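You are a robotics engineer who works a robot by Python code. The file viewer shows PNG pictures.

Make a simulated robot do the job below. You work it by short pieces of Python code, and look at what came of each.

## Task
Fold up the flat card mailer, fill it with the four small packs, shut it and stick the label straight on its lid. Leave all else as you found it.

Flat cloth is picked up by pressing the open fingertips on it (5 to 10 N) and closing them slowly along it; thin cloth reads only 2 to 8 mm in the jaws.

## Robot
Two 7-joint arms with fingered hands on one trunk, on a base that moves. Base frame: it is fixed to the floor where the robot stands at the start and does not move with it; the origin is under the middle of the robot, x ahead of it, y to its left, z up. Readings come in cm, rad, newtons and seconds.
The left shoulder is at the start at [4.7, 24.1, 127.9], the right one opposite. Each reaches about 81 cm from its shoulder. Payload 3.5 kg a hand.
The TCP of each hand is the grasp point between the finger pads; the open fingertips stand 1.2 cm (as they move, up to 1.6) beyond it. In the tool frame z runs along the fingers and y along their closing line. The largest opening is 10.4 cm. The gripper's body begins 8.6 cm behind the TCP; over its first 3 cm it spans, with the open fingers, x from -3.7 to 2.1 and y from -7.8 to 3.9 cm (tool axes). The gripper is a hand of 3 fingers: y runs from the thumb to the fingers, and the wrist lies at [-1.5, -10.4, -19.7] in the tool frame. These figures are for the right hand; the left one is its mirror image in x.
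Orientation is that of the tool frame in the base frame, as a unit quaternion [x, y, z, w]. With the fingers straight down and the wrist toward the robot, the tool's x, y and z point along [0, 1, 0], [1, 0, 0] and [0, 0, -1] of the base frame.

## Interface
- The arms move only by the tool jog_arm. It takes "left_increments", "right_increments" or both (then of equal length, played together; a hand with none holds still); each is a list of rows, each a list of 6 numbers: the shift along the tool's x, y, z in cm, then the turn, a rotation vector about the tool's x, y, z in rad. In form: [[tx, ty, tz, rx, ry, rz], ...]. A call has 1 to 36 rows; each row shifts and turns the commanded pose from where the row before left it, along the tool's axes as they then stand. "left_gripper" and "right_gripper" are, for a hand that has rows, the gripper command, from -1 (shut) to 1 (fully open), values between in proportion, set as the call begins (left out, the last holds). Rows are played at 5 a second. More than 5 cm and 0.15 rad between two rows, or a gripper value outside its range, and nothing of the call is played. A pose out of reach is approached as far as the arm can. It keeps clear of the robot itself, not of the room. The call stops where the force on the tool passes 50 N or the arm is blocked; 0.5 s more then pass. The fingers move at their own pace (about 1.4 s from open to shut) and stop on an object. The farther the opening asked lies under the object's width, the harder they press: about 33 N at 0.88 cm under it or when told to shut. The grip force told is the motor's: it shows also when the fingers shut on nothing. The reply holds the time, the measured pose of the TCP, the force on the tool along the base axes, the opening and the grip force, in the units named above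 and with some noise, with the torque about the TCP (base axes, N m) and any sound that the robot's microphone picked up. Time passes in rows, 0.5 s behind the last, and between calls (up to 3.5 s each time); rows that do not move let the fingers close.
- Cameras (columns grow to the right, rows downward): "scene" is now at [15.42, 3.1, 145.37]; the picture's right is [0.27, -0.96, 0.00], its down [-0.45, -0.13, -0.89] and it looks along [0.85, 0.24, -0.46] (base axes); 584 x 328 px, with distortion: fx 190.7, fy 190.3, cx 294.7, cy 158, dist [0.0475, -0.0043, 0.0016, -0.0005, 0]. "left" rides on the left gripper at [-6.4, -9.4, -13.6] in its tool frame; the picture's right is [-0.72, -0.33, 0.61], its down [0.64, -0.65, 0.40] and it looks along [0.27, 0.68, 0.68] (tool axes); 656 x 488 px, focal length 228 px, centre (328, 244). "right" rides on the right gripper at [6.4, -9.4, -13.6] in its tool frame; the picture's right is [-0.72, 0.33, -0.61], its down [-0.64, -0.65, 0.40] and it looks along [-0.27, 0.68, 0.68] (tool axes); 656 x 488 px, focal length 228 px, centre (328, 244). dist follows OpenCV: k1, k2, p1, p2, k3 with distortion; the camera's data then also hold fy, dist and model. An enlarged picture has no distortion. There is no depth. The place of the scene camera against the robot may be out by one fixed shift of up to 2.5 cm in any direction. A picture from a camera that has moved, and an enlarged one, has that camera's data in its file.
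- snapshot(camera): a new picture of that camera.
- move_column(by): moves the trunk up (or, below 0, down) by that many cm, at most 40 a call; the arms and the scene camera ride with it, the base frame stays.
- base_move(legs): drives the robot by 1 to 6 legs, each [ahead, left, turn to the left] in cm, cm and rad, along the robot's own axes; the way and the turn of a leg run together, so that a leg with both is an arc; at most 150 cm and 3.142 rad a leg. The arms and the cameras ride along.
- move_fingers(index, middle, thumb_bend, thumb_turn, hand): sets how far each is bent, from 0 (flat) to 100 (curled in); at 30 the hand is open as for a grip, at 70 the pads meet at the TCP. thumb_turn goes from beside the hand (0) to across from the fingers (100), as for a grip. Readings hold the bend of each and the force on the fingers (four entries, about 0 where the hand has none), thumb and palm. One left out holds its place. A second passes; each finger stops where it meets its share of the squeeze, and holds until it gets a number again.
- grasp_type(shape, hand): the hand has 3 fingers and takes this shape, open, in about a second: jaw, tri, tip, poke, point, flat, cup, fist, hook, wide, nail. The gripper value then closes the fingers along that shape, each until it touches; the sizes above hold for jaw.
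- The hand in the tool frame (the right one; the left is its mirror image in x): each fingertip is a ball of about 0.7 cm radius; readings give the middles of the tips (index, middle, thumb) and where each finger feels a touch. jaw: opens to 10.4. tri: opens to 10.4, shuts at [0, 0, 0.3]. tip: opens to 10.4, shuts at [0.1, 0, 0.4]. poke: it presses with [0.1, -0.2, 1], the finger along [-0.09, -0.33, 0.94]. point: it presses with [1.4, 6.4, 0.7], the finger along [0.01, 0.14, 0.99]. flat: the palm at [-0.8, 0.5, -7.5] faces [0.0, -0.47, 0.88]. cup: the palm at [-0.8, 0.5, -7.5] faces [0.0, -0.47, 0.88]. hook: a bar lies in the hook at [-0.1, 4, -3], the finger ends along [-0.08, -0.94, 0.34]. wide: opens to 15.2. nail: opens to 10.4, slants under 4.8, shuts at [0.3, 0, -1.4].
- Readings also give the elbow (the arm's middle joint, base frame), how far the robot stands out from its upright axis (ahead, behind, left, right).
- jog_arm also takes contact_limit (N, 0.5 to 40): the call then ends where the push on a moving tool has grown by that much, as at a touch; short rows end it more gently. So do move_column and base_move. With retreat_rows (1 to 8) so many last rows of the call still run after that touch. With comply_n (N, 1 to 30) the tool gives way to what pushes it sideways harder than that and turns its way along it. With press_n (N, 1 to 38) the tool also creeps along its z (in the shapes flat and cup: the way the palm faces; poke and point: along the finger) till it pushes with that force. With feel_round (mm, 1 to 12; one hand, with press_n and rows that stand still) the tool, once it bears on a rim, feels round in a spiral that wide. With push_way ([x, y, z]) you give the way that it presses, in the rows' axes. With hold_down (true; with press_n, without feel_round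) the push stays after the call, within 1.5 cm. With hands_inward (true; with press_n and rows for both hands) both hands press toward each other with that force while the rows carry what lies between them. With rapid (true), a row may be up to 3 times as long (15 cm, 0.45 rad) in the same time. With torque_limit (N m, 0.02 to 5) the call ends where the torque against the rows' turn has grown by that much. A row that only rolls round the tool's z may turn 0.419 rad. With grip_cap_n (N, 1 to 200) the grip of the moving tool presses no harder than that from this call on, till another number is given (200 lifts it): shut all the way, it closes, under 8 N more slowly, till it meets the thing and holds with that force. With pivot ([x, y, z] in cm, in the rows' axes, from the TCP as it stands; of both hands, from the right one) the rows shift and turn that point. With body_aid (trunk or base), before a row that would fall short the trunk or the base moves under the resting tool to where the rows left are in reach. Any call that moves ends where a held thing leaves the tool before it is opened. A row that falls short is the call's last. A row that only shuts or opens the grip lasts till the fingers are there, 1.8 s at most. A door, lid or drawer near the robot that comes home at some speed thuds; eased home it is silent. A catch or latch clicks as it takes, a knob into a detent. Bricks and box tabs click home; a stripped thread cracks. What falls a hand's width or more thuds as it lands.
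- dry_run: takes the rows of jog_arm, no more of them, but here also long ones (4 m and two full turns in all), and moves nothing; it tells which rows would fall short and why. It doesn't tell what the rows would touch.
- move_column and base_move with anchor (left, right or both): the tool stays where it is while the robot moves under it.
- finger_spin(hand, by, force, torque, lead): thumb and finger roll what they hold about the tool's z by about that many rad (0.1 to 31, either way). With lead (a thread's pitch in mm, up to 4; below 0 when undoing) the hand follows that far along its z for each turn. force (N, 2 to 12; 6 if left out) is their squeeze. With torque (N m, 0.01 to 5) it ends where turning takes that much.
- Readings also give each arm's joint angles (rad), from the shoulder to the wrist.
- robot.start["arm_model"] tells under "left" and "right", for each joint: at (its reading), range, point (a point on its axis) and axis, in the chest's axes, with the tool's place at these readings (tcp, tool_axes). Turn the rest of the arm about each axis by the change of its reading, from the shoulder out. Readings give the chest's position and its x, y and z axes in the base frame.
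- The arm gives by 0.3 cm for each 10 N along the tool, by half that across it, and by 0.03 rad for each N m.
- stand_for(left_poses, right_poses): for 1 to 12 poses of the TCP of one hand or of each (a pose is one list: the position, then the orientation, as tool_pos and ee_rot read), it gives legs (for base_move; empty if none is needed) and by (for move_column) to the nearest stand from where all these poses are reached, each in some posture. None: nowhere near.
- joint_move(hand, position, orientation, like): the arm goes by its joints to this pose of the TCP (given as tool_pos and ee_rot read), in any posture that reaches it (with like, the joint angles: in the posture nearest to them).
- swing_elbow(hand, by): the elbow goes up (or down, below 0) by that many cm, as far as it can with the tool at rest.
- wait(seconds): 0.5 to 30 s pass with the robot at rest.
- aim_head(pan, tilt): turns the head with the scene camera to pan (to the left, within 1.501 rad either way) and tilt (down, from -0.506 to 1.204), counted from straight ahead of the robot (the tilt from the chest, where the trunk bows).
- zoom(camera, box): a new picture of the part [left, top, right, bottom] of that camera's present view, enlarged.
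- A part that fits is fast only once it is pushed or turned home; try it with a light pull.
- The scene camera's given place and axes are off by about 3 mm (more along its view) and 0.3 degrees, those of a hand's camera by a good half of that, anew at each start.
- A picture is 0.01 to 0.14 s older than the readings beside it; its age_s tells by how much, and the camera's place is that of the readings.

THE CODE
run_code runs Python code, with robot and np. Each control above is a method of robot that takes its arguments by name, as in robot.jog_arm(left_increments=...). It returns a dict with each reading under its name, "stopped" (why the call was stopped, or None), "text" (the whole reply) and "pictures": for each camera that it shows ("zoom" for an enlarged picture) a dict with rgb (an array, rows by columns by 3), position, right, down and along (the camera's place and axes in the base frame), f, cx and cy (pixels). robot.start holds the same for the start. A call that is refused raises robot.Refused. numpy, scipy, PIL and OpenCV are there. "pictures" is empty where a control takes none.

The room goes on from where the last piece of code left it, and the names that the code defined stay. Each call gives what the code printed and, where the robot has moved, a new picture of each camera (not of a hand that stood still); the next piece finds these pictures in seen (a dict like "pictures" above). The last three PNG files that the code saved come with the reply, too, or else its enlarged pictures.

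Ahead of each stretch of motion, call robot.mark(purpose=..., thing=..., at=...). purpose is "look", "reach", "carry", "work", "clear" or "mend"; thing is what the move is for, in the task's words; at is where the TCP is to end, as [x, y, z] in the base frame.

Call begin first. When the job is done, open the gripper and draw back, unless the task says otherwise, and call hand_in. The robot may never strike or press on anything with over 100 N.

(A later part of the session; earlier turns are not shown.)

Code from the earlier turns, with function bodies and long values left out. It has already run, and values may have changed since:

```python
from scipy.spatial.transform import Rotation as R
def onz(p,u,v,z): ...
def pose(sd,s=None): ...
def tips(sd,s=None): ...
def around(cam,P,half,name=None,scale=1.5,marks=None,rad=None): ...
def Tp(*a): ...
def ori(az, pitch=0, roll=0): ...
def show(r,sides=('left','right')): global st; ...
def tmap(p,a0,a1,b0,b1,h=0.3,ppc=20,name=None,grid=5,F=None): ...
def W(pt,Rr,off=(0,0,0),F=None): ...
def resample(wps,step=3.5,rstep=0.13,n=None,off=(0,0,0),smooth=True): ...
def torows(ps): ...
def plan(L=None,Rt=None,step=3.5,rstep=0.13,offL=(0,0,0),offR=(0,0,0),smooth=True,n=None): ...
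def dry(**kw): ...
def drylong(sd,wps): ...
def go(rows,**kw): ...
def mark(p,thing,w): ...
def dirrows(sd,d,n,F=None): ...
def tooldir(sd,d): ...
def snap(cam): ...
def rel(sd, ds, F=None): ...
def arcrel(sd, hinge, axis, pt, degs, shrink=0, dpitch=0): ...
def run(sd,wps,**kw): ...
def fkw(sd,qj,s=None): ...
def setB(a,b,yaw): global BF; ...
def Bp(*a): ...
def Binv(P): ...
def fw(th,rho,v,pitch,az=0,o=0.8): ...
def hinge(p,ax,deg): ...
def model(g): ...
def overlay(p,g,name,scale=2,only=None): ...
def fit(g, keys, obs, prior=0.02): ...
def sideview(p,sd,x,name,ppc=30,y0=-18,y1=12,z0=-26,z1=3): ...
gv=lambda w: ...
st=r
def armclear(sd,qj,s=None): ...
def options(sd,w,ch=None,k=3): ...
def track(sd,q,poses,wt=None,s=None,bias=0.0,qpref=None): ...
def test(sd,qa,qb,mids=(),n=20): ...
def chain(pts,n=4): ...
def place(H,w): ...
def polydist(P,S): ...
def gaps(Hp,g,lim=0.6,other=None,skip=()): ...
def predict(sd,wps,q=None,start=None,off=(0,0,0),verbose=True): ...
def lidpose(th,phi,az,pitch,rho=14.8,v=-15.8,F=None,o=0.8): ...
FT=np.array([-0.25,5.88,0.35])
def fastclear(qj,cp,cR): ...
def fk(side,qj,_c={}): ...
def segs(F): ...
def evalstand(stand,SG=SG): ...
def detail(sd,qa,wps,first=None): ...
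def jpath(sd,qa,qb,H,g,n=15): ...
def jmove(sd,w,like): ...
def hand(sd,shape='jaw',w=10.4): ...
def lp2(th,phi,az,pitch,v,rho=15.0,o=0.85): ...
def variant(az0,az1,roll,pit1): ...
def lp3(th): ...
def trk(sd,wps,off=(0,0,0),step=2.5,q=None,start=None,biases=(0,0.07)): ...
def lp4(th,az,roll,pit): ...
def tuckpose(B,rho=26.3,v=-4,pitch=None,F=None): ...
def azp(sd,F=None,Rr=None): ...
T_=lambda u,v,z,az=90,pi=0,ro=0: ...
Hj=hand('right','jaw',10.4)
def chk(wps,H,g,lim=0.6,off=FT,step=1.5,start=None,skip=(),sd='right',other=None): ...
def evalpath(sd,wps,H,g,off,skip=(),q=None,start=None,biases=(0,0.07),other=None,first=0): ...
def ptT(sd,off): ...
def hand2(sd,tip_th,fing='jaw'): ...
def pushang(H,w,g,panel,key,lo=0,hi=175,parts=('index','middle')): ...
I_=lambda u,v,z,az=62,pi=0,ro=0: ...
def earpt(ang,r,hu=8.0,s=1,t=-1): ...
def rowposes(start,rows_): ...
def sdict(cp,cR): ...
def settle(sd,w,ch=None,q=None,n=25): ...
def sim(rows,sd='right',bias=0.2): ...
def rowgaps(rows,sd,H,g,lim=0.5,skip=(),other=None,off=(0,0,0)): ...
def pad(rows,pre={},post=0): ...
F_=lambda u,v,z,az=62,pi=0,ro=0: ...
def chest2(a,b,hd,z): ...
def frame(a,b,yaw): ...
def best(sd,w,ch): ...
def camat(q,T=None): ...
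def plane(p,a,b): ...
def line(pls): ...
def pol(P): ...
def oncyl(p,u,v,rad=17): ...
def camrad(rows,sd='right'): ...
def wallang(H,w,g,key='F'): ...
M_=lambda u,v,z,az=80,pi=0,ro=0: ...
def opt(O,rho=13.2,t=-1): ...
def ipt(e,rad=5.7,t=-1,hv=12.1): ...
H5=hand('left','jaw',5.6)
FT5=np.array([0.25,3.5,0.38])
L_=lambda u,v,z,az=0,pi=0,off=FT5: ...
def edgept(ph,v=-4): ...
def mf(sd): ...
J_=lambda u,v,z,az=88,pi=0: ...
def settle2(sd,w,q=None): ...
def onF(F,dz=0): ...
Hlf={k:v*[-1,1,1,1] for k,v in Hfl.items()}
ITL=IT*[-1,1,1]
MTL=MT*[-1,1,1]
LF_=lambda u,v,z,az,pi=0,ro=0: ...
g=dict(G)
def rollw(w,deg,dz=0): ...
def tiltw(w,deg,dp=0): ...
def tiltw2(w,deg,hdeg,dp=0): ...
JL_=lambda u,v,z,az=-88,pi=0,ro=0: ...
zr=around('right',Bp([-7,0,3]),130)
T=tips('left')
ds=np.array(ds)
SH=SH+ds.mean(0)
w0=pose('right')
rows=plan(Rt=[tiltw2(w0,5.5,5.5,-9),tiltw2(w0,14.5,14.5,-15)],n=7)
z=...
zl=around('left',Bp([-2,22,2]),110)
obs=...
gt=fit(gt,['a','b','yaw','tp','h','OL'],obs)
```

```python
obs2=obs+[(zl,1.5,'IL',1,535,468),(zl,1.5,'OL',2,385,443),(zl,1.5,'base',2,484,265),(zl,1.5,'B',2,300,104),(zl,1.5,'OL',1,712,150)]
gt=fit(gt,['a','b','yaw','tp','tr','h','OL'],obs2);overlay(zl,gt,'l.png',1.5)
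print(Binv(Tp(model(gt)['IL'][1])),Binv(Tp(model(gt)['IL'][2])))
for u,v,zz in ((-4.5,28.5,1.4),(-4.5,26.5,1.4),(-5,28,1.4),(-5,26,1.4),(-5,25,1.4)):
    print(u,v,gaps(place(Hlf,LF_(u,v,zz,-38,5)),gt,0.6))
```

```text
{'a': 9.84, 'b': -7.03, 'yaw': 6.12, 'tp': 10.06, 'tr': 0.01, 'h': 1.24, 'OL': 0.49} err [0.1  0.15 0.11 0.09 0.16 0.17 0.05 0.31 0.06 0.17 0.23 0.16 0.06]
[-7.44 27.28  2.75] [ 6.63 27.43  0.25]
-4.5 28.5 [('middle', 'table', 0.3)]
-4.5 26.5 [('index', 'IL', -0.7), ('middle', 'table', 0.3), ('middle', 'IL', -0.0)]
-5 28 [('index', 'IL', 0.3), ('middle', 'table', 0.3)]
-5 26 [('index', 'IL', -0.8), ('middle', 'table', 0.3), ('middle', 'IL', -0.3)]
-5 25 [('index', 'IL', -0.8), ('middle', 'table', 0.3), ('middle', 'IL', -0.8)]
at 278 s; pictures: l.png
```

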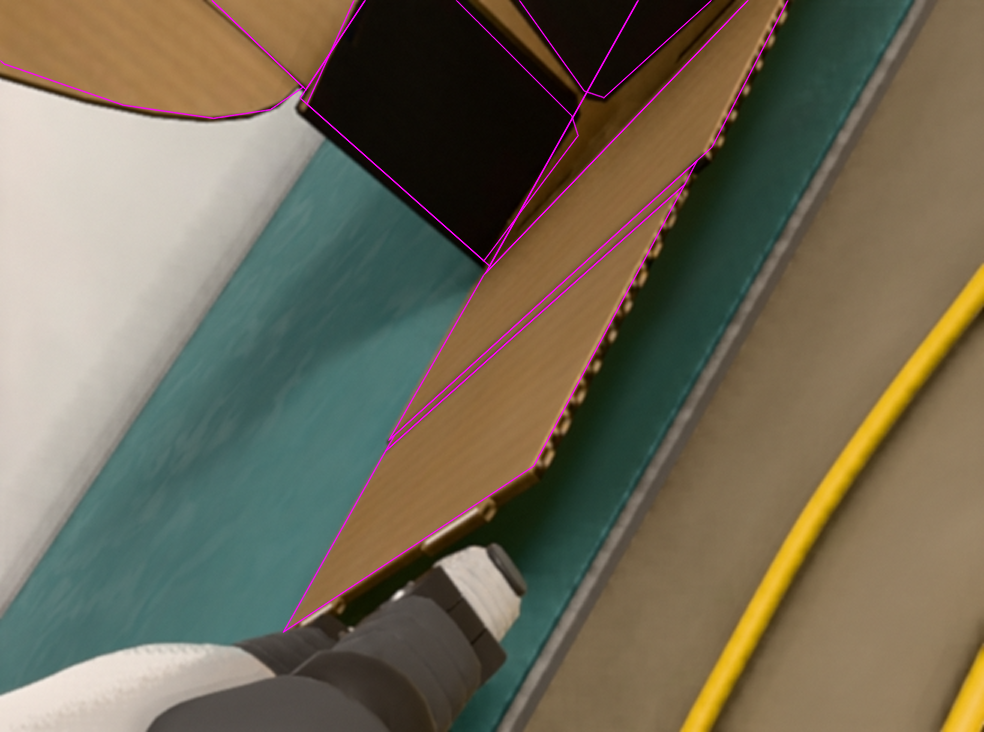

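```python
pathL=[LF_(-5.4,28.8,1.45,-38,5),LF_(-5.3,27.0,1.4,-38,5),LF_(-4.0,25.4,1.45,-39,5)]
rowsL=plan(L=pathL,offL=ITL,step=1.3);n=len(rowsL['left_increments'])
w1=pose('right');wd=tiltw2(w1,-10.3,-10.3,0);print(n,Binv(wd[0]+wd[1].apply([0,1.3,.3])))
rowsR=plan(Rt=[wd],n=4)
rows=pad({**rowsL,**rowsR},pre={'right':n},post=0)
if sim(rows)>7.5:
    mark('work','mailer left side panel',pathL[-1])
    r=go(rows);print(Binv(tips('left')).round(2),Binv(tips('right')).round(2),mf('left'),mf('right'),azp('right'))
    z=around('scene',Bp([-1,10,3]),100,'s.png',1.6)
```

```text
6 [  0.58 -11.85   1.84]
right rows 10 card 8.5 margin 0.60 end [ 0.52  0.32 -1.19  1.56  0.59 -0.93 -0.46] [ -4. -51.  28.]
t 281.0 stopped: None
  + left_touch [[-1.74, 7.07, -5.81], None, None]
  + right_touch [[0.64, 1.72, 0.48], [-1.13, 1.8, 0.27], [-0.22, 0.84, 0.09]]
  + left joints allow a turn about the tool's z of [2.618, -1.396]
  + right joints allow a turn about the tool's z of [1.92, -0.175]
  left T [-3.7  24.53 -1.75] F [ 0.4  0.1 -0.4] w 0.0 g 0.0 flat [0.0, 0.0, 32.0, 0.0] ff [0.9, 0.1, 0.1, 0.0, 0.0, 0.0]
     tips [[3.5, 18.47, 1.49], [5.63, 19.72, 1.15], [-1.49, 18.3, 3.39]] elb [-30.  27.  39.] q [-0.52  1.03 -0.23  1.37  2.43 -0.48 -1.88]
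  right T [ 11.37 -19.51   2.26] F [ 0.9 -0.6 -0.2] w 0.98 g 20.0 jaw [60.0, 58.0, 70.0, 100.0] ff [13.7, 3.6, 0.0, 0.1, 16.1, 0.0]
     tips [[10.89, -17.45, 1.53], [12.53, -17.19, 1.94], [11.57, -19.25, 2.07]] elb [  6. -51.  38.] q [ 1.07  0.31 -1.95  1.55  0.66 -0.59  0.19]
[[-3.99 25.5   1.49]
 [-1.75 26.54  1.15]
 [-8.98 25.81  3.39]] [[ -0.08 -10.96   1.53]
 [  1.58 -10.86   1.94]
 [  0.42 -12.82   2.07]] [ 0.39  0.1  -0.4 ] [ 0.8  -0.73 -0.2 ] (np.float64(82.8), np.float64(-8.1), np.float64(-11.4))
at 281 s; pictures: scene, right, left, s.png
```

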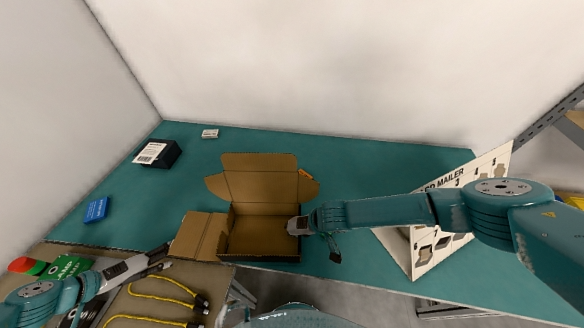

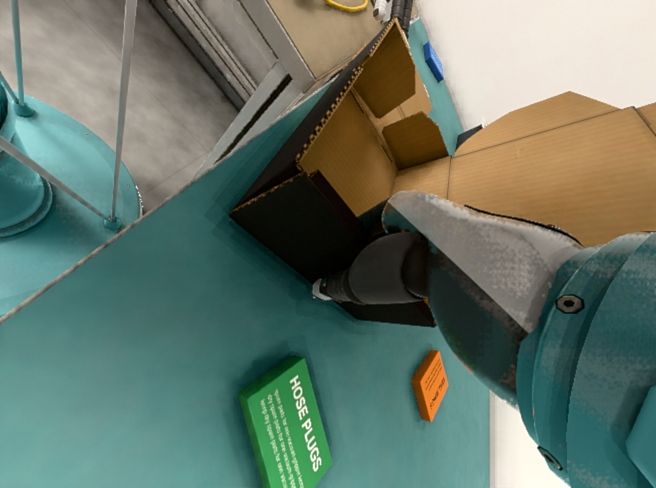

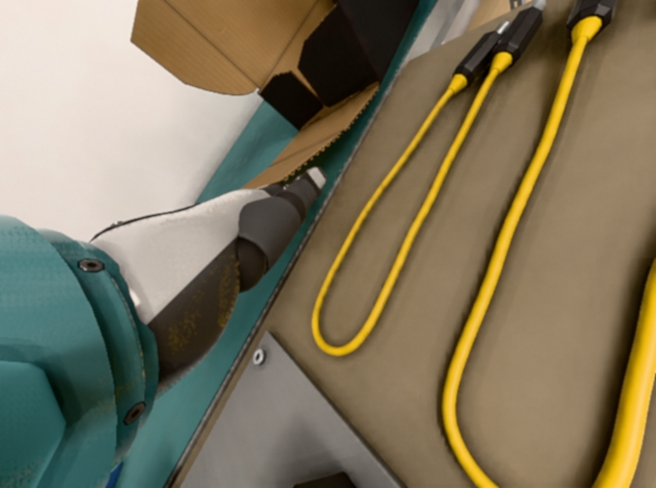

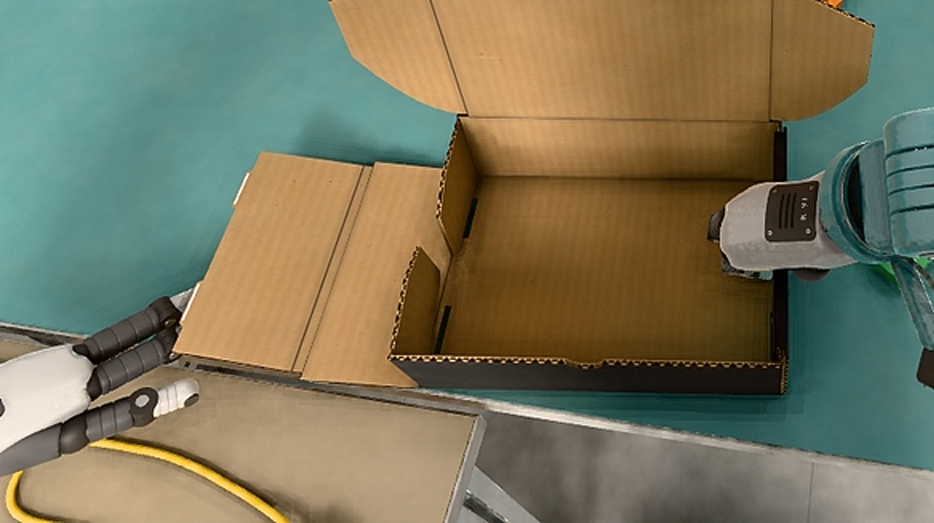

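```python
wp=W([0,-5.0,1.55],ori(81,-9,-5),FT,BF)
print(gaps(place(Hj,wp),{**g,'b':-6.9},0.8))
rows=pad(plan(Rt=[wp],n=4),pre={'right':2},post=1)
if sim(rows)>8:
    mark('reach','mailer base',wp)
    r=go(rows,right_gripper=1);print(Binv(tips('right')).round(2))
    mark('work','mailer base',Bp(0,-10.8,2.1))
    r=go({'right_increments':[[0]*6]*5},press_n=20,hold_down=True,push_way=tooldir('right',[0,0,-1]));print(Binv(tips('right')).round(2),mf('right'))
    z=around('scene',Bp([-1,10,3]),100);overlay(z,{**g,'OL':13,'b':-6.9},'s.png',1.6)
```

```text
[('index', 'base', 0.6), ('middle', 'base', 0.7)]
right rows 7 card 9.5 margin 0.66 end [ 0.62  0.26 -1.29  1.51  0.7  -0.97 -0.34] [ -2. -50.  29.]
t 285.6 stopped: None
  + left_touch [[-1.38, 7.69, -5.29], None, None]
  + right_touch [None, None, [0.47, -3.48, -4.4]]
  + right joints allow a turn about the tool's z of [1.92, -0.175]
  right T [  9.64 -17.15   2.82] F [ 0.4  0.  -0.4] w 10.09 g 0.1 jaw [31.0, 30.0, 30.0, 97.0] ff [0.0, 0.1, 0.0, 0.1, 0.4, 0.0]
     tips [[9.46, -11.49, 1.49], [11.04, -11.46, 1.69], [9.19, -23.0, 3.48]] elb [  6. -48.  38.] q [ 1.1   0.23 -1.97  1.51  0.84 -0.61  0.17]
[[ -0.93  -4.89   1.49]
 [  0.64  -5.02   1.69]
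 [ -2.3  -16.33   3.48]]
t 287.1 stopped: None
  + left_mean force [0.28, 0.33, -0.46]
  + left_touch [[-1.46, 7.91, -5.14], None, None]
  + right_mean force [-2.15, -2.53, 12.03]
  + right_still pressing with 20
  + right_touch [None, [-0.6, 5.9, 1.18], [0.47, -3.25, -5.18]]
  + right joints allow a turn about the tool's z of [1.745, -0.175]
  right T [  9.76 -16.9    2.12] F [-2.6 -5.2 17.9] w 9.58 g 0.1 jaw [31.0, 32.0, 33.0, 97.0] ff [0.1, 14.7, 0.1, 0.1, 4.2, 0.0]
     tips [[9.57, -11.21, 0.97], [11.34, -11.42, 1.06], [9.34, -22.78, 2.59]] elb [  6. -48.  38.] q [ 1.08  0.23 -1.96  1.48  0.83 -0.56  0.16]
[[ -0.8   -4.62   0.97]
 [  0.95  -5.     1.06]
 [ -2.13 -16.11   2.59]] [-1.47 -2.98 12.03]
at 289 s; pictures: scene, right, s.png
```

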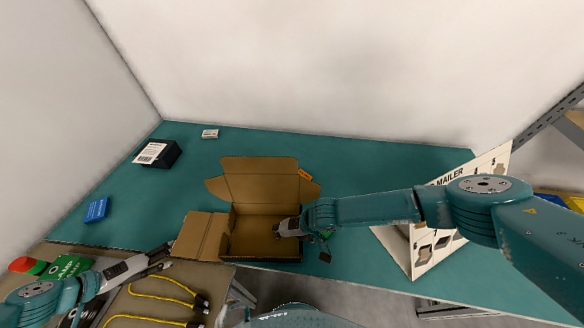

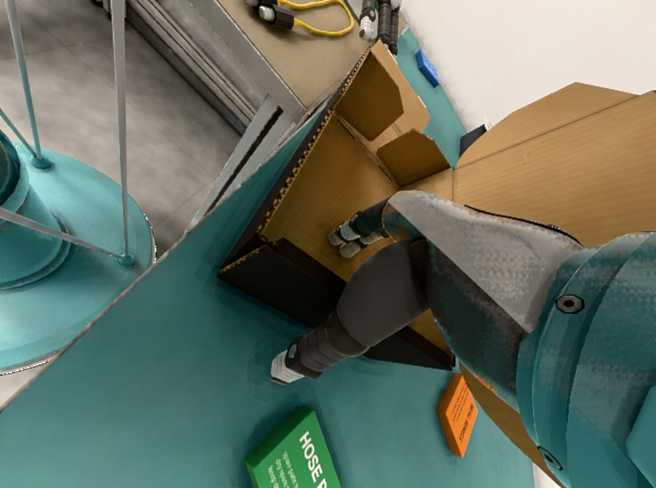

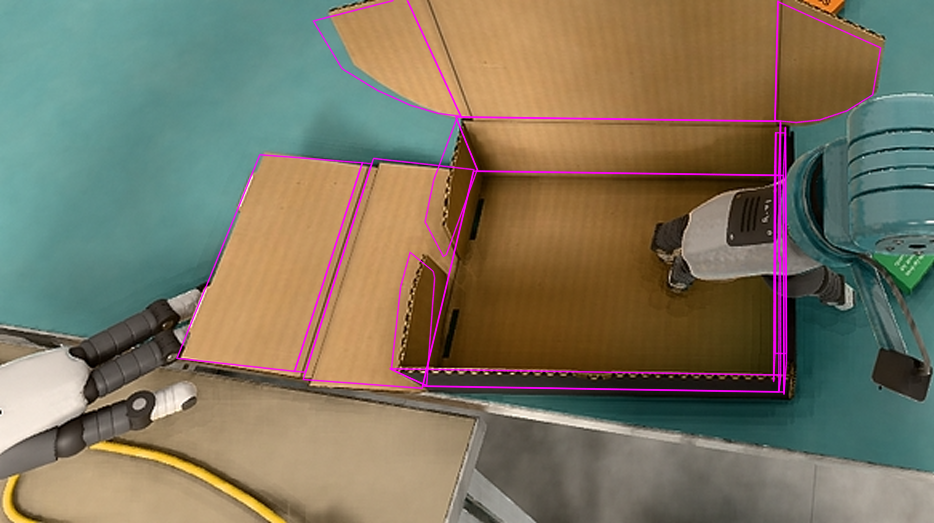

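```python
obs=[(z,1.6,'IL',1,181,356),(z,1.6,'IL',2,262,154),(z,1.6,'OL',2,377,163),(z,1.6,'OL',1,311,381),(z,1.6,'base',0,791,398),(z,1.6,'F',2,398,371),(z,1.6,'B',2,463,119),(z,1.6,'base',2,481,173),(z,1.6,'B',1,784,124)]
g=fit({**g,'OL':13},['a','b','yaw','OL','F','B'],obs);overlay(z,g,'s.png',1.6)
zl=around('left',Bp([-2,18,3]),130);overlay(zl,g,'l.png',1.5)
zr=around('right',Bp([-3,3,3]),130);overlay(zr,g,'r.png',1.5)
```

```text
{'a': 9.67, 'b': -7.43, 'yaw': 5.42, 'OL': 15.45, 'F': 84.39, 'B': 84.59} err [0.19 0.11 0.28 0.16 0.07 0.06 0.08 0.17 0.24]
at 291 s; pictures: s.png, l.png, r.png
```

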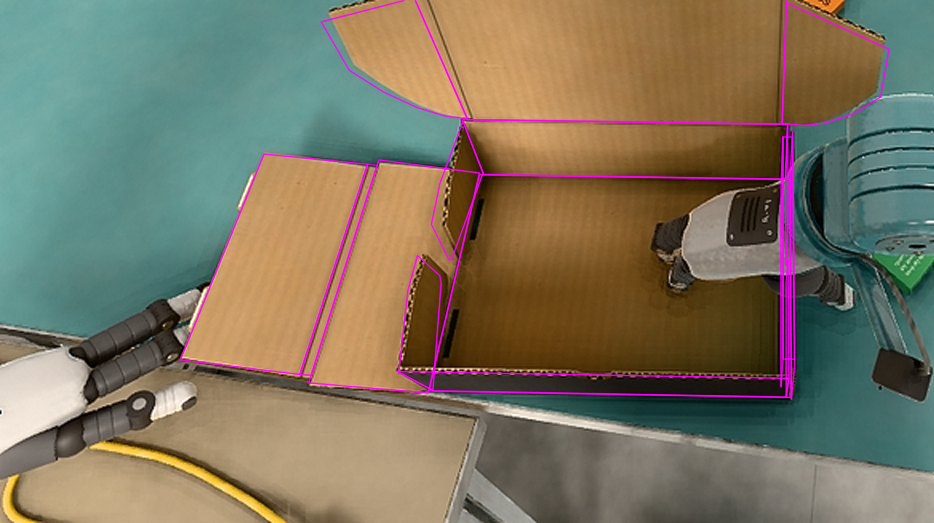

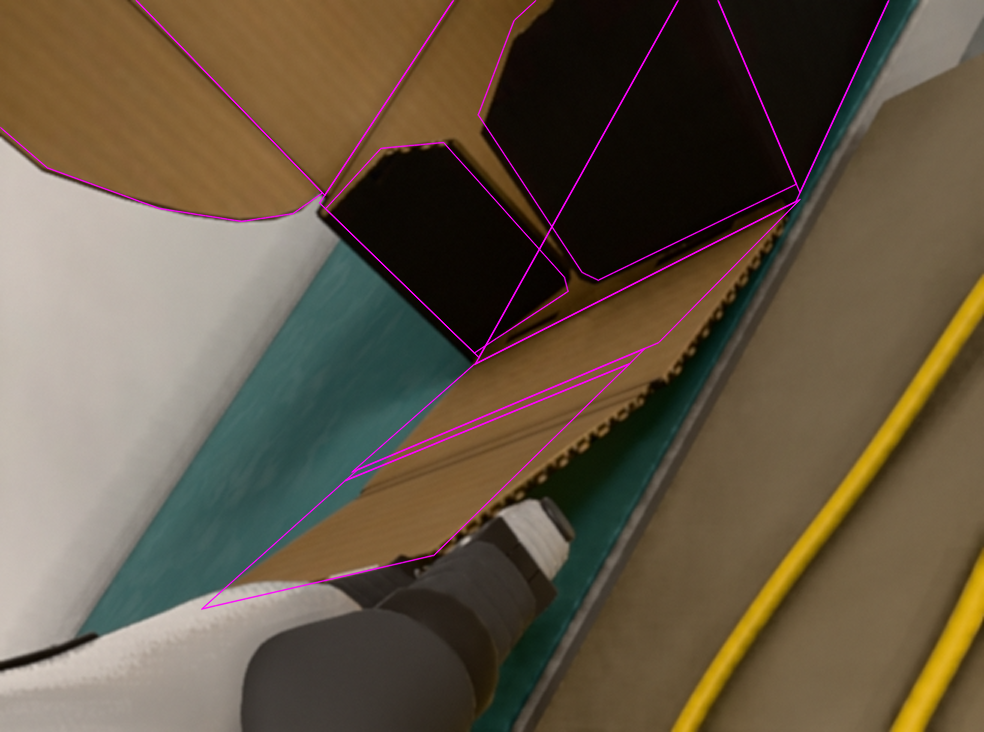

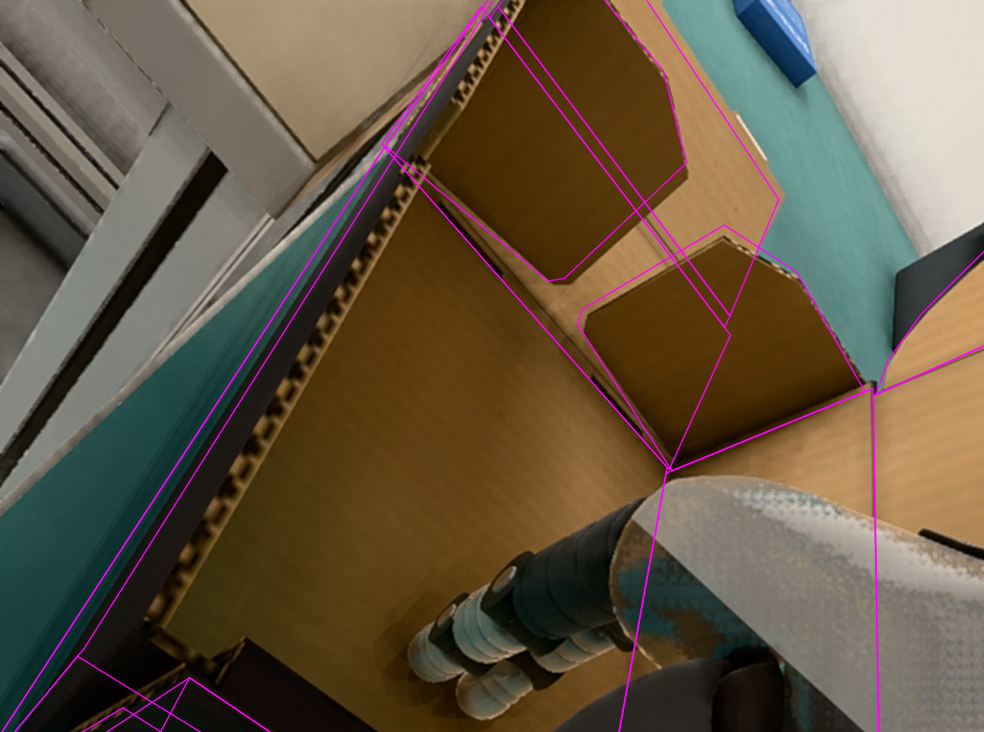

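```python
g.update(a=9.8,b=-7.3,yaw=5.45,BL=88,FL=82);G=dict(g);setB(g['a'],g['b'],g['yaw'])
print(Binv(tips('left')).round(2))
pathL=[LF_(u,*opt(O,rho,1),az,pi) for u,O,rho,az,pi in ((-3.3,16,12.9,-42,5),(-2.6,32,12.9,-50,4),(-1.9,50,13,-60,3),(-1.4,70,13.1,-70,1),(-1.1,88,13.2,-78,0))]
rows=plan(L=pathL,offL=ITL,step=1.7);print(len(rows['left_increments']));sim(rows,'left');camrad(rows,'left')
rowgaps(rows,'left',Hlf,g,0.8,off=ITL,skip=('OL','SL','IL'))
mark('work','mailer left side',pathL[-1])
r=go(rows);print(Binv(tips('left')).round(2),mf('left'),Binv(tips('right')).round(2))
z=around('scene',Bp([-1,8,5]),85);overlay(z,{**g,'OL':80,'SL':8,'IL':8},'s.png',1.6)
zr=around('right',Bp([0,10,6]),110);overlay(zr,{**g,'OL':80,'SL':8,'IL':8},'r.png',1.5)
```

```text
[[-3.93 26.2   1.5 ]
 [-1.7  27.32  1.09]
 [-8.92 26.58  3.31]]
12
left rows 12 card 99.0 margin 0.53 end [-0.11  0.89 -0.03  1.71  1.5  -1.28 -1.32] [-24.  26.  35.]
cam radius min 47.2, z min 12.7
t 293.9 stopped: None
  + left_touch [None, [0.62, 11.39, -1.87], None]
  + right_still pressing with 20
  + right_touch [None, [-0.76, 6.12, 1.1], [0.54, -3.43, -5.4]]
  + left joints allow a turn about the tool's z of [2.443, -0.524]
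  left T [ 5.53 15.44 11.06] F [0.  1.7 0.6] w 9.61 g 0.0 flat [0.0, 0.0, 32.0, 0.0] ff [0.1, 0.8, 0.0, 0.0, 0.0, 0.0]
     tips [[7.34, 5.93, 13.57], [9.71, 5.64, 12.97], [3.41, 8.82, 15.72]] elb [-21.  31.  43.] q [ 0.08  1.23 -0.53  1.72  1.82 -0.9  -1.35]
[[-1.19 13.4  13.57]
 [ 1.14 12.89 12.97]
 [-4.83 16.65 15.72]] [0.19 1.7  0.6 ] [[ -0.44  -3.73   0.86]
 [  1.3   -3.88   0.96]
 [ -1.77 -14.81   2.35]]
at 297 s; pictures: scene, right, left, s.png, r.png
```

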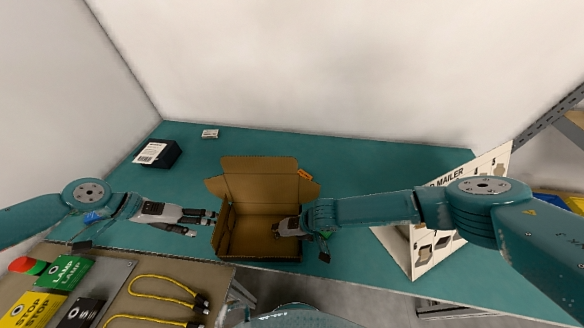

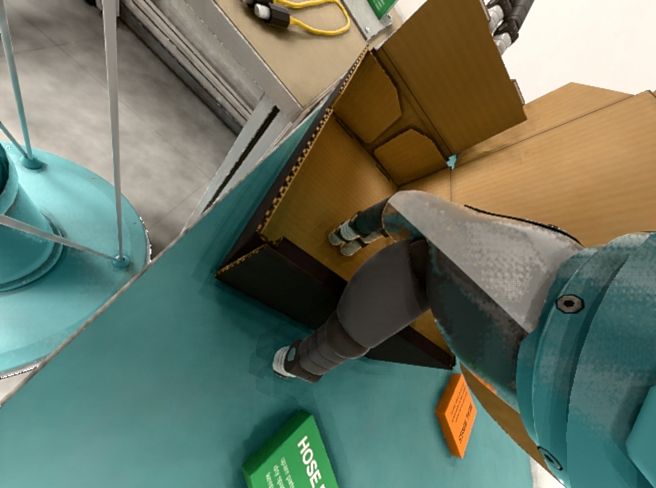

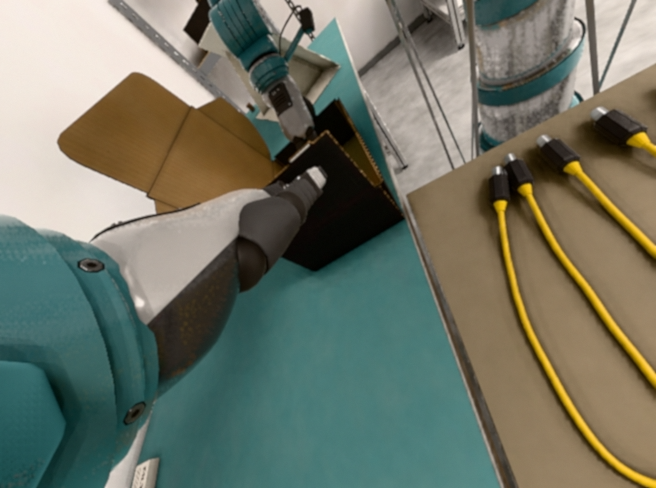

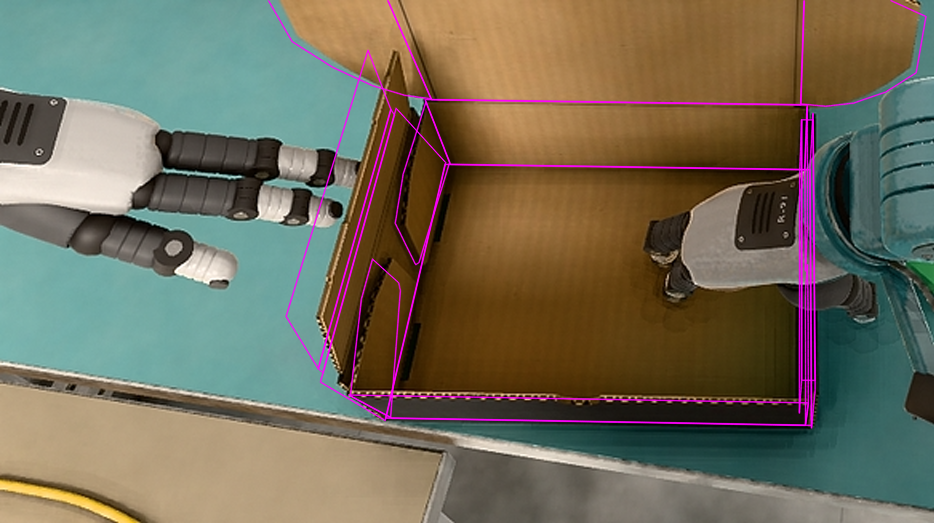

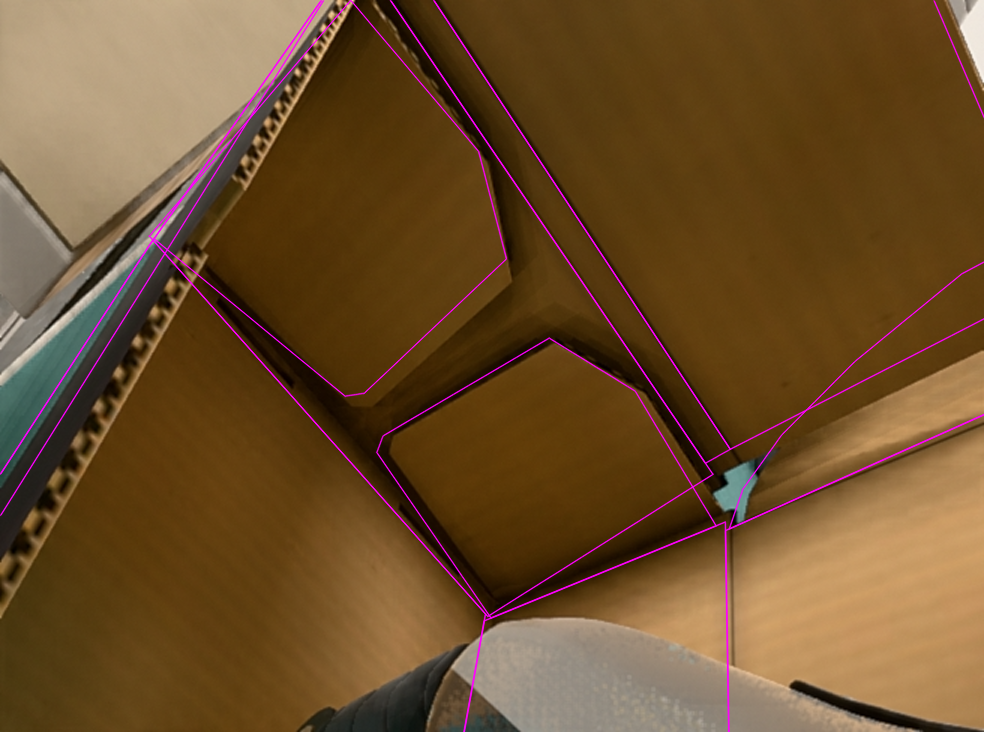

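```python
LM_=lambda u,v,z,az,pi=0,ro=0:W([u,v,z],ori(az,pi,ro),MTL,BF)
pathL=[LM_(1.1,*ipt(e,5.7,1),az) for e,az in ((72,-82),(52,-86),(32,-88),(14,-89))]+[LM_(1.1,5.4,9.3,-89),LM_(1.1,3.7,9.5,-89)]
rows=plan(L=pathL,offL=MTL,step=1.4);print(len(rows['left_increments']));sim(rows,'left')
other=place(Hj,pose('right'))
rowgaps(rows,'left',Hlf,g,0.8,off=MTL,skip=('OL','SL','IL'),other=other)
mark('work','mailer left inner wall',pathL[-1])
r=go(rows);print(Binv(tips('left')).round(2),mf('left'),Binv(tips('right')).round(2))
gi={**g,'OL':88,'SL':42,'IL':42}
z=around('scene',Bp([-1,8,5]),85);overlay(z,gi,'s.png',1.6)
zr=around('right',Bp([0,8,6]),130);overlay(zr,gi,'r.png',1.5)
```

```text
8
left rows 8 card 99.0 margin 0.78 end [ 0.2   0.85 -0.51  1.65  1.46 -1.17 -1.3 ] [-18.  24.  34.]
t 300.3 stopped: None
  + left_touch [[-1.22, 9.66, -2.07], None, None]
  + right_still pressing with 20
  + right_touch [None, [-0.69, 6.21, 1.0], None]
  + left joints allow a turn about the tool's z of [2.618, -2.793]
  left T [8.35 6.99 7.61] F [-0.4  0.1  1.6] w 9.61 g 0.1 flat [0.0, 0.0, 32.0, 0.0] ff [1.2, 0.1, 0.0, 0.0, 0.1, 0.0]
     tips [[8.23, -2.8, 10.15], [10.59, -3.46, 9.65], [4.96, 0.92, 12.28]] elb [-16.  26.  36.] q [ 0.3   0.94 -0.69  1.65  1.56 -1.06 -1.31]
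[[-1.14  4.63 10.15]
 [ 1.16  3.74  9.65]
 [-4.04  8.64 12.28]] [-0.44  0.1   1.6 ] [[ -0.32  -3.76   0.89]
 [  1.43  -3.91   0.99]
 [ -1.64 -15.12   2.51]]
at 303 s; pictures: scene, left, s.png, r.png
```

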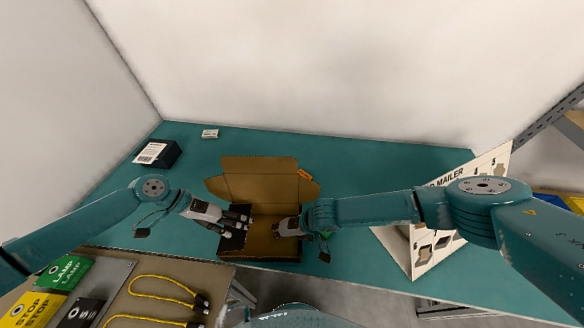

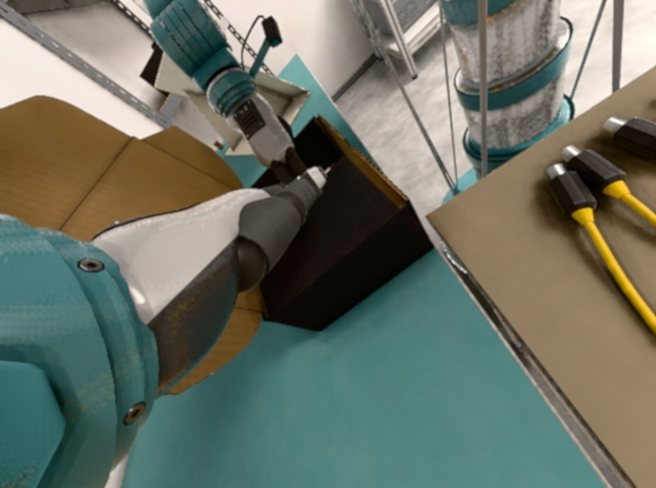

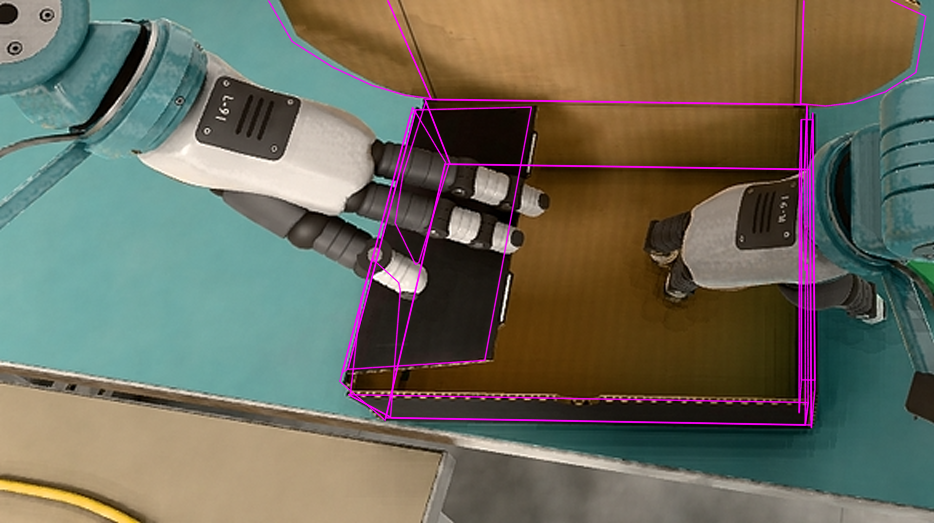

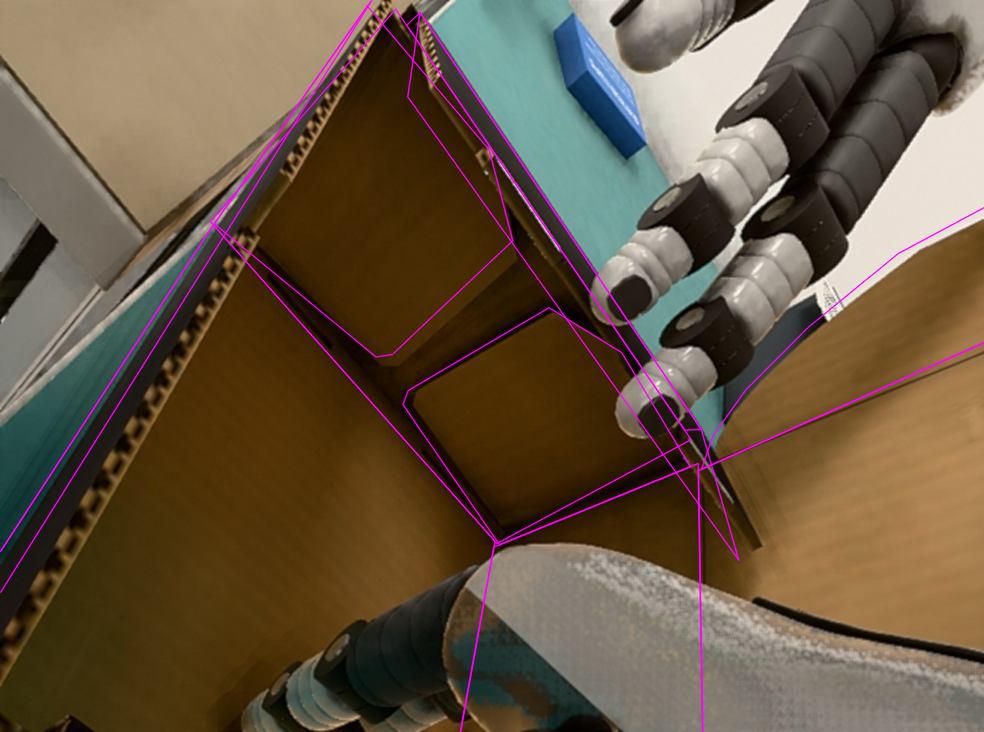

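```python
r=robot.grasp_type(shape='jaw',hand='left');show(r,['left']);print(Binv(tips('left')).round(2),mf('left'))
gi={**g,'OL':88,'SL':55,'IL':50}
z=around('scene',Bp([-1,8,5]),85);overlay(z,gi,'s.png',1.6)
zr=around('right',Bp([0,8,6]),130);overlay(zr,gi,'r.png',1.5)
```

```text
t 306.0 stopped: None
  + right_still pressing with 20
  + right_touch [None, [-0.7, 6.18, 1.27], [0.49, -3.32, -5.43]]
  left T [8.39 7.07 7.63] F [ 0.8  0.5 -0.5] w 10.0 g 0.1 jaw [29.0, 29.0, 32.0, 90.0] ff [0.0, 0.0, 0.0, 0.0, 0.2, 0.1]
     tips [[8.44, 1.04, 7.36], [10.09, 1.12, 7.26], [7.04, 12.1, 7.23]] elb [-16.  26.  36.] q [ 0.3   0.94 -0.69  1.65  1.56 -1.06 -1.31]
[[-0.56  8.44  7.36]
 [ 1.09  8.36  7.26]
 [-0.91 19.57  7.23]] [ 0.82  0.41 -0.5 ]
at 309 s; pictures: scene, left, s.png, r.png
```

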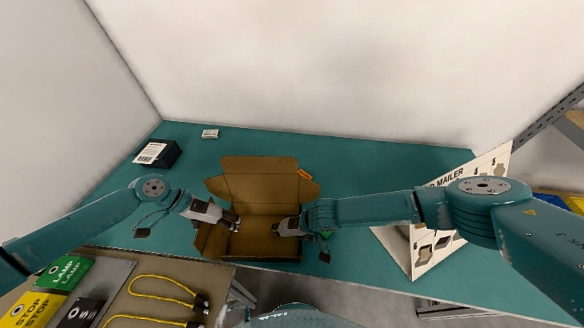

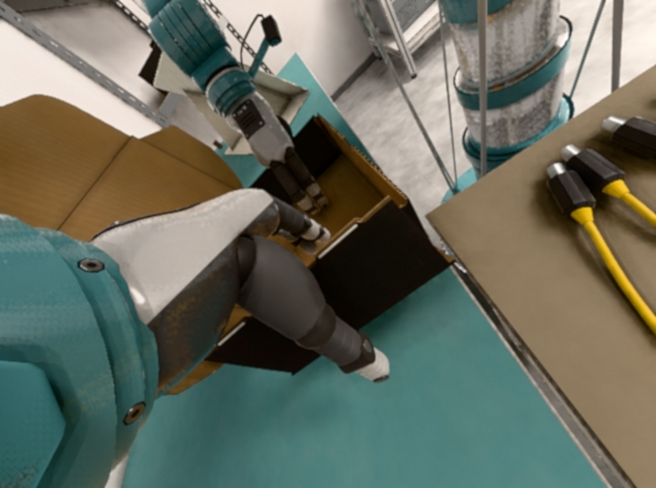

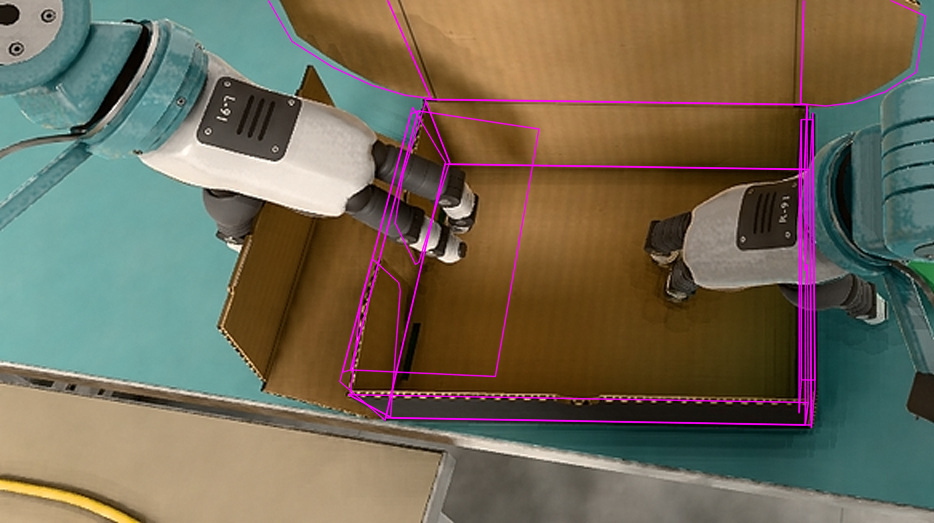

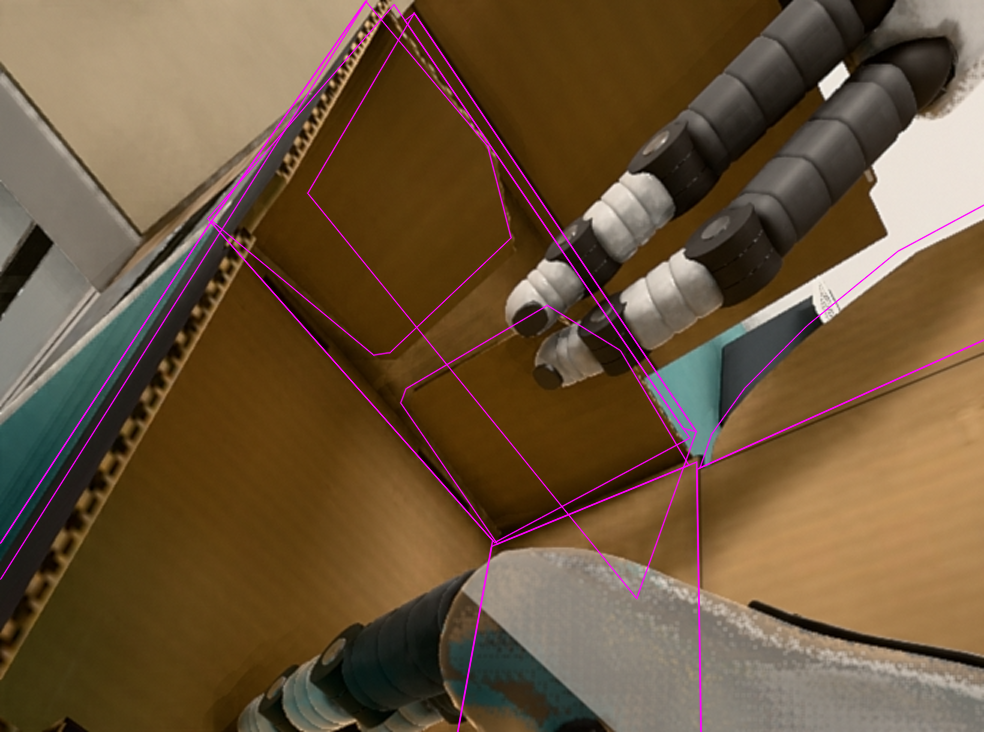

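```python
obs=[(z,1.6,'IL',1,218,324),(z,1.6,'IL',2,308,67),(z,1.6,'OL',1,263,391),(zr,1.5,'IL',2,886,236)]
gs=fit({**g,'OL':50,'SL':22,'IL':22},['OL','SL','IL'],obs,prior=0.05)
print(Binv(Tp(model(gs)['IL'][1])),Binv(Tp(model(gs)['IL'][0])))
w4=4.4;FT4=np.array([0.25,w4/2+0.7,0.38]);H4=hand('left','jaw',w4);HjL=hand('left','jaw',10.4)
K_=lambda v,z,pi=0,az=-89,u=0.2,ro=0:W([u,v,z],ori(az,pi,ro),FT4,BF)
print(Binv(pose('left')[0]+pose('left')[1].apply(FT4)))
for k in H4: print(k,H4[k][::3].round(1).tolist())
```

```text
{'OL': 49.86, 'SL': 23.2, 'IL': 22.27} err [0.1  0.15 0.08 0.08]
[-7.15 16.62 13.92] [-7.4 17.3  6.6]
[ 0.26 11.55  7.25]
palm [[1.0, -4.6, -13.0, 1.8], [1.0, -1.9, -11.3, 1.9], [1.0, 0.5, -9.6, 1.8], [-0.6, -4.6, -13.0, 1.8], [-0.6, -1.9, -11.3, 1.9], [-0.6, 0.5, -9.6, 1.8]]
wrist [[1.5, -6.3, -14.6, 3.3]]
cam [[-6.9, -10.2, -14.4, 2.2], [-3.2, -8.0, -14.8, 1.0]]
thumb [[-0.3, -3.2, -9.3, 1.5], [-0.2, -3.3, -7.9, 1.6], [-0.1, -3.5, -6.5, 1.4], [-0.0, -3.6, -4.6, 1.1], [-0.0, -3.5, -2.2, 0.8], [-0.0, -3.1, -0.4, 0.7]]
index [[-0.9, 2.8, -7.3, 1.0], [-0.8, 3.2, -4.2, 0.8], [-0.6, 3.2, -2.1, 0.8], [-0.6, 3.0, -0.7, 0.7], [-0.6, 2.9, 0.3, 0.7]]
middle [[1.3, 3.3, -8.0, 1.0], [1.2, 3.9, -4.6, 0.8], [1.2, 3.7, -2.3, 0.8], [1.1, 3.2, -0.8, 0.7], [1.1, 2.9, 0.4, 0.7]]
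at 309 s; pictures: none, as the robot has not moved
```

```python
L5=lambda v,z,pi=0,az=-89,u=0.2,ro=0:W([u,v,z],ori(az,pi,ro),FT5,BF)
print(Binv(pose('left')[0]+pose('left')[1].apply(FT5)))
p1=[L5(13.0,11.3,0),L5(14.9,15.3,3),L5(17.6,15.5,7),L5(18.2,13.0,10)]
p2=[L5(15.6,12.6,11),L5(12.7,13.0,12),L5(9.9,12.7,12),L5(7.7,11.0,12),L5(6.6,8.9,12),L5(6.4,7.3,12)]
rows1=plan(L=p1,offL=FT5,step=2.2);rowgaps(rows1,'left',H5,gs,0.5,off=FT5)
rows=plan(L=p1+p2,offL=FT5,step=1.8);print(len(rows['left_increments']));sim(rows,'left')
rowgaps(rows,'left',H5,g,0.6,off=FT5,skip=('OL','SL','IL'),other=place(Hj,pose('right')))
print(Binv(Tp(place(H5,p2[-1])['thumb'][-1,:3])))
```

```text
[ 0.27 10.95  7.25]
17
left rows 17 card 99.0 margin 0.64 end [ 0.14  0.69 -0.37  1.55  1.55 -1.22 -1.47] [-18.  21.  31.]
   16 [0.2 6.4 7.3] [('thumb', 'FL', 0.2)]
[-0.17 13.34  5.96]
at 309 s; pictures: none, as the robot has not moved
```

```python
mark('mend','mailer left inner wall',p2[-1])
r=go(rows,left_gripper=gv(5.6));print(Binv(tips('left')).round(2),mf('left'),Binv(tips('right')).round(2))
gi={**g,'OL':88,'SL':55,'IL':50}
z=around('scene',Bp([-1,8,5]),85);overlay(z,gi,'s.png',1.6)
zr=around('right',Bp([0,8,6]),130);overlay(zr,gi,'r.png',1.5)
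```

```text
t 313.5 stopped: None
  + left_touch [None, None, [-0.08, -5.93, 0.82]]
  + right_still pressing with 20
  + right_touch [None, [-0.73, 6.08, 1.06], [0.61, -3.35, -5.45]]
  + left joints allow a turn about the tool's z of [2.443, -0.698]
  left T [8.92 3.6  7.85] F [-5.7 19.1 27.8] w 7.13 g 0.1 jaw [49.0, 48.0, 38.0, 98.0] ff [0.0, 0.1, 0.0, 0.1, 33.1, 0.0]
     tips [[8.77, 0.07, 7.92], [10.46, 0.18, 8.07], [8.17, 8.95, 6.8]] elb [-17.  25.  35.] q [ 0.28  0.89 -0.67  1.61  1.69 -1.02 -1.4 ]
[[-0.33  7.44  7.92]
 [ 1.36  7.38  8.07]
 [-0.08 16.33  6.8 ]] [-3.89 19.54 27.8 ] [[ -0.42  -3.67   0.93]
 [  1.33  -3.83   1.04]
 [ -1.87 -15.18   2.53]]
at 316 s; pictures: scene, left, s.png, r.png
```

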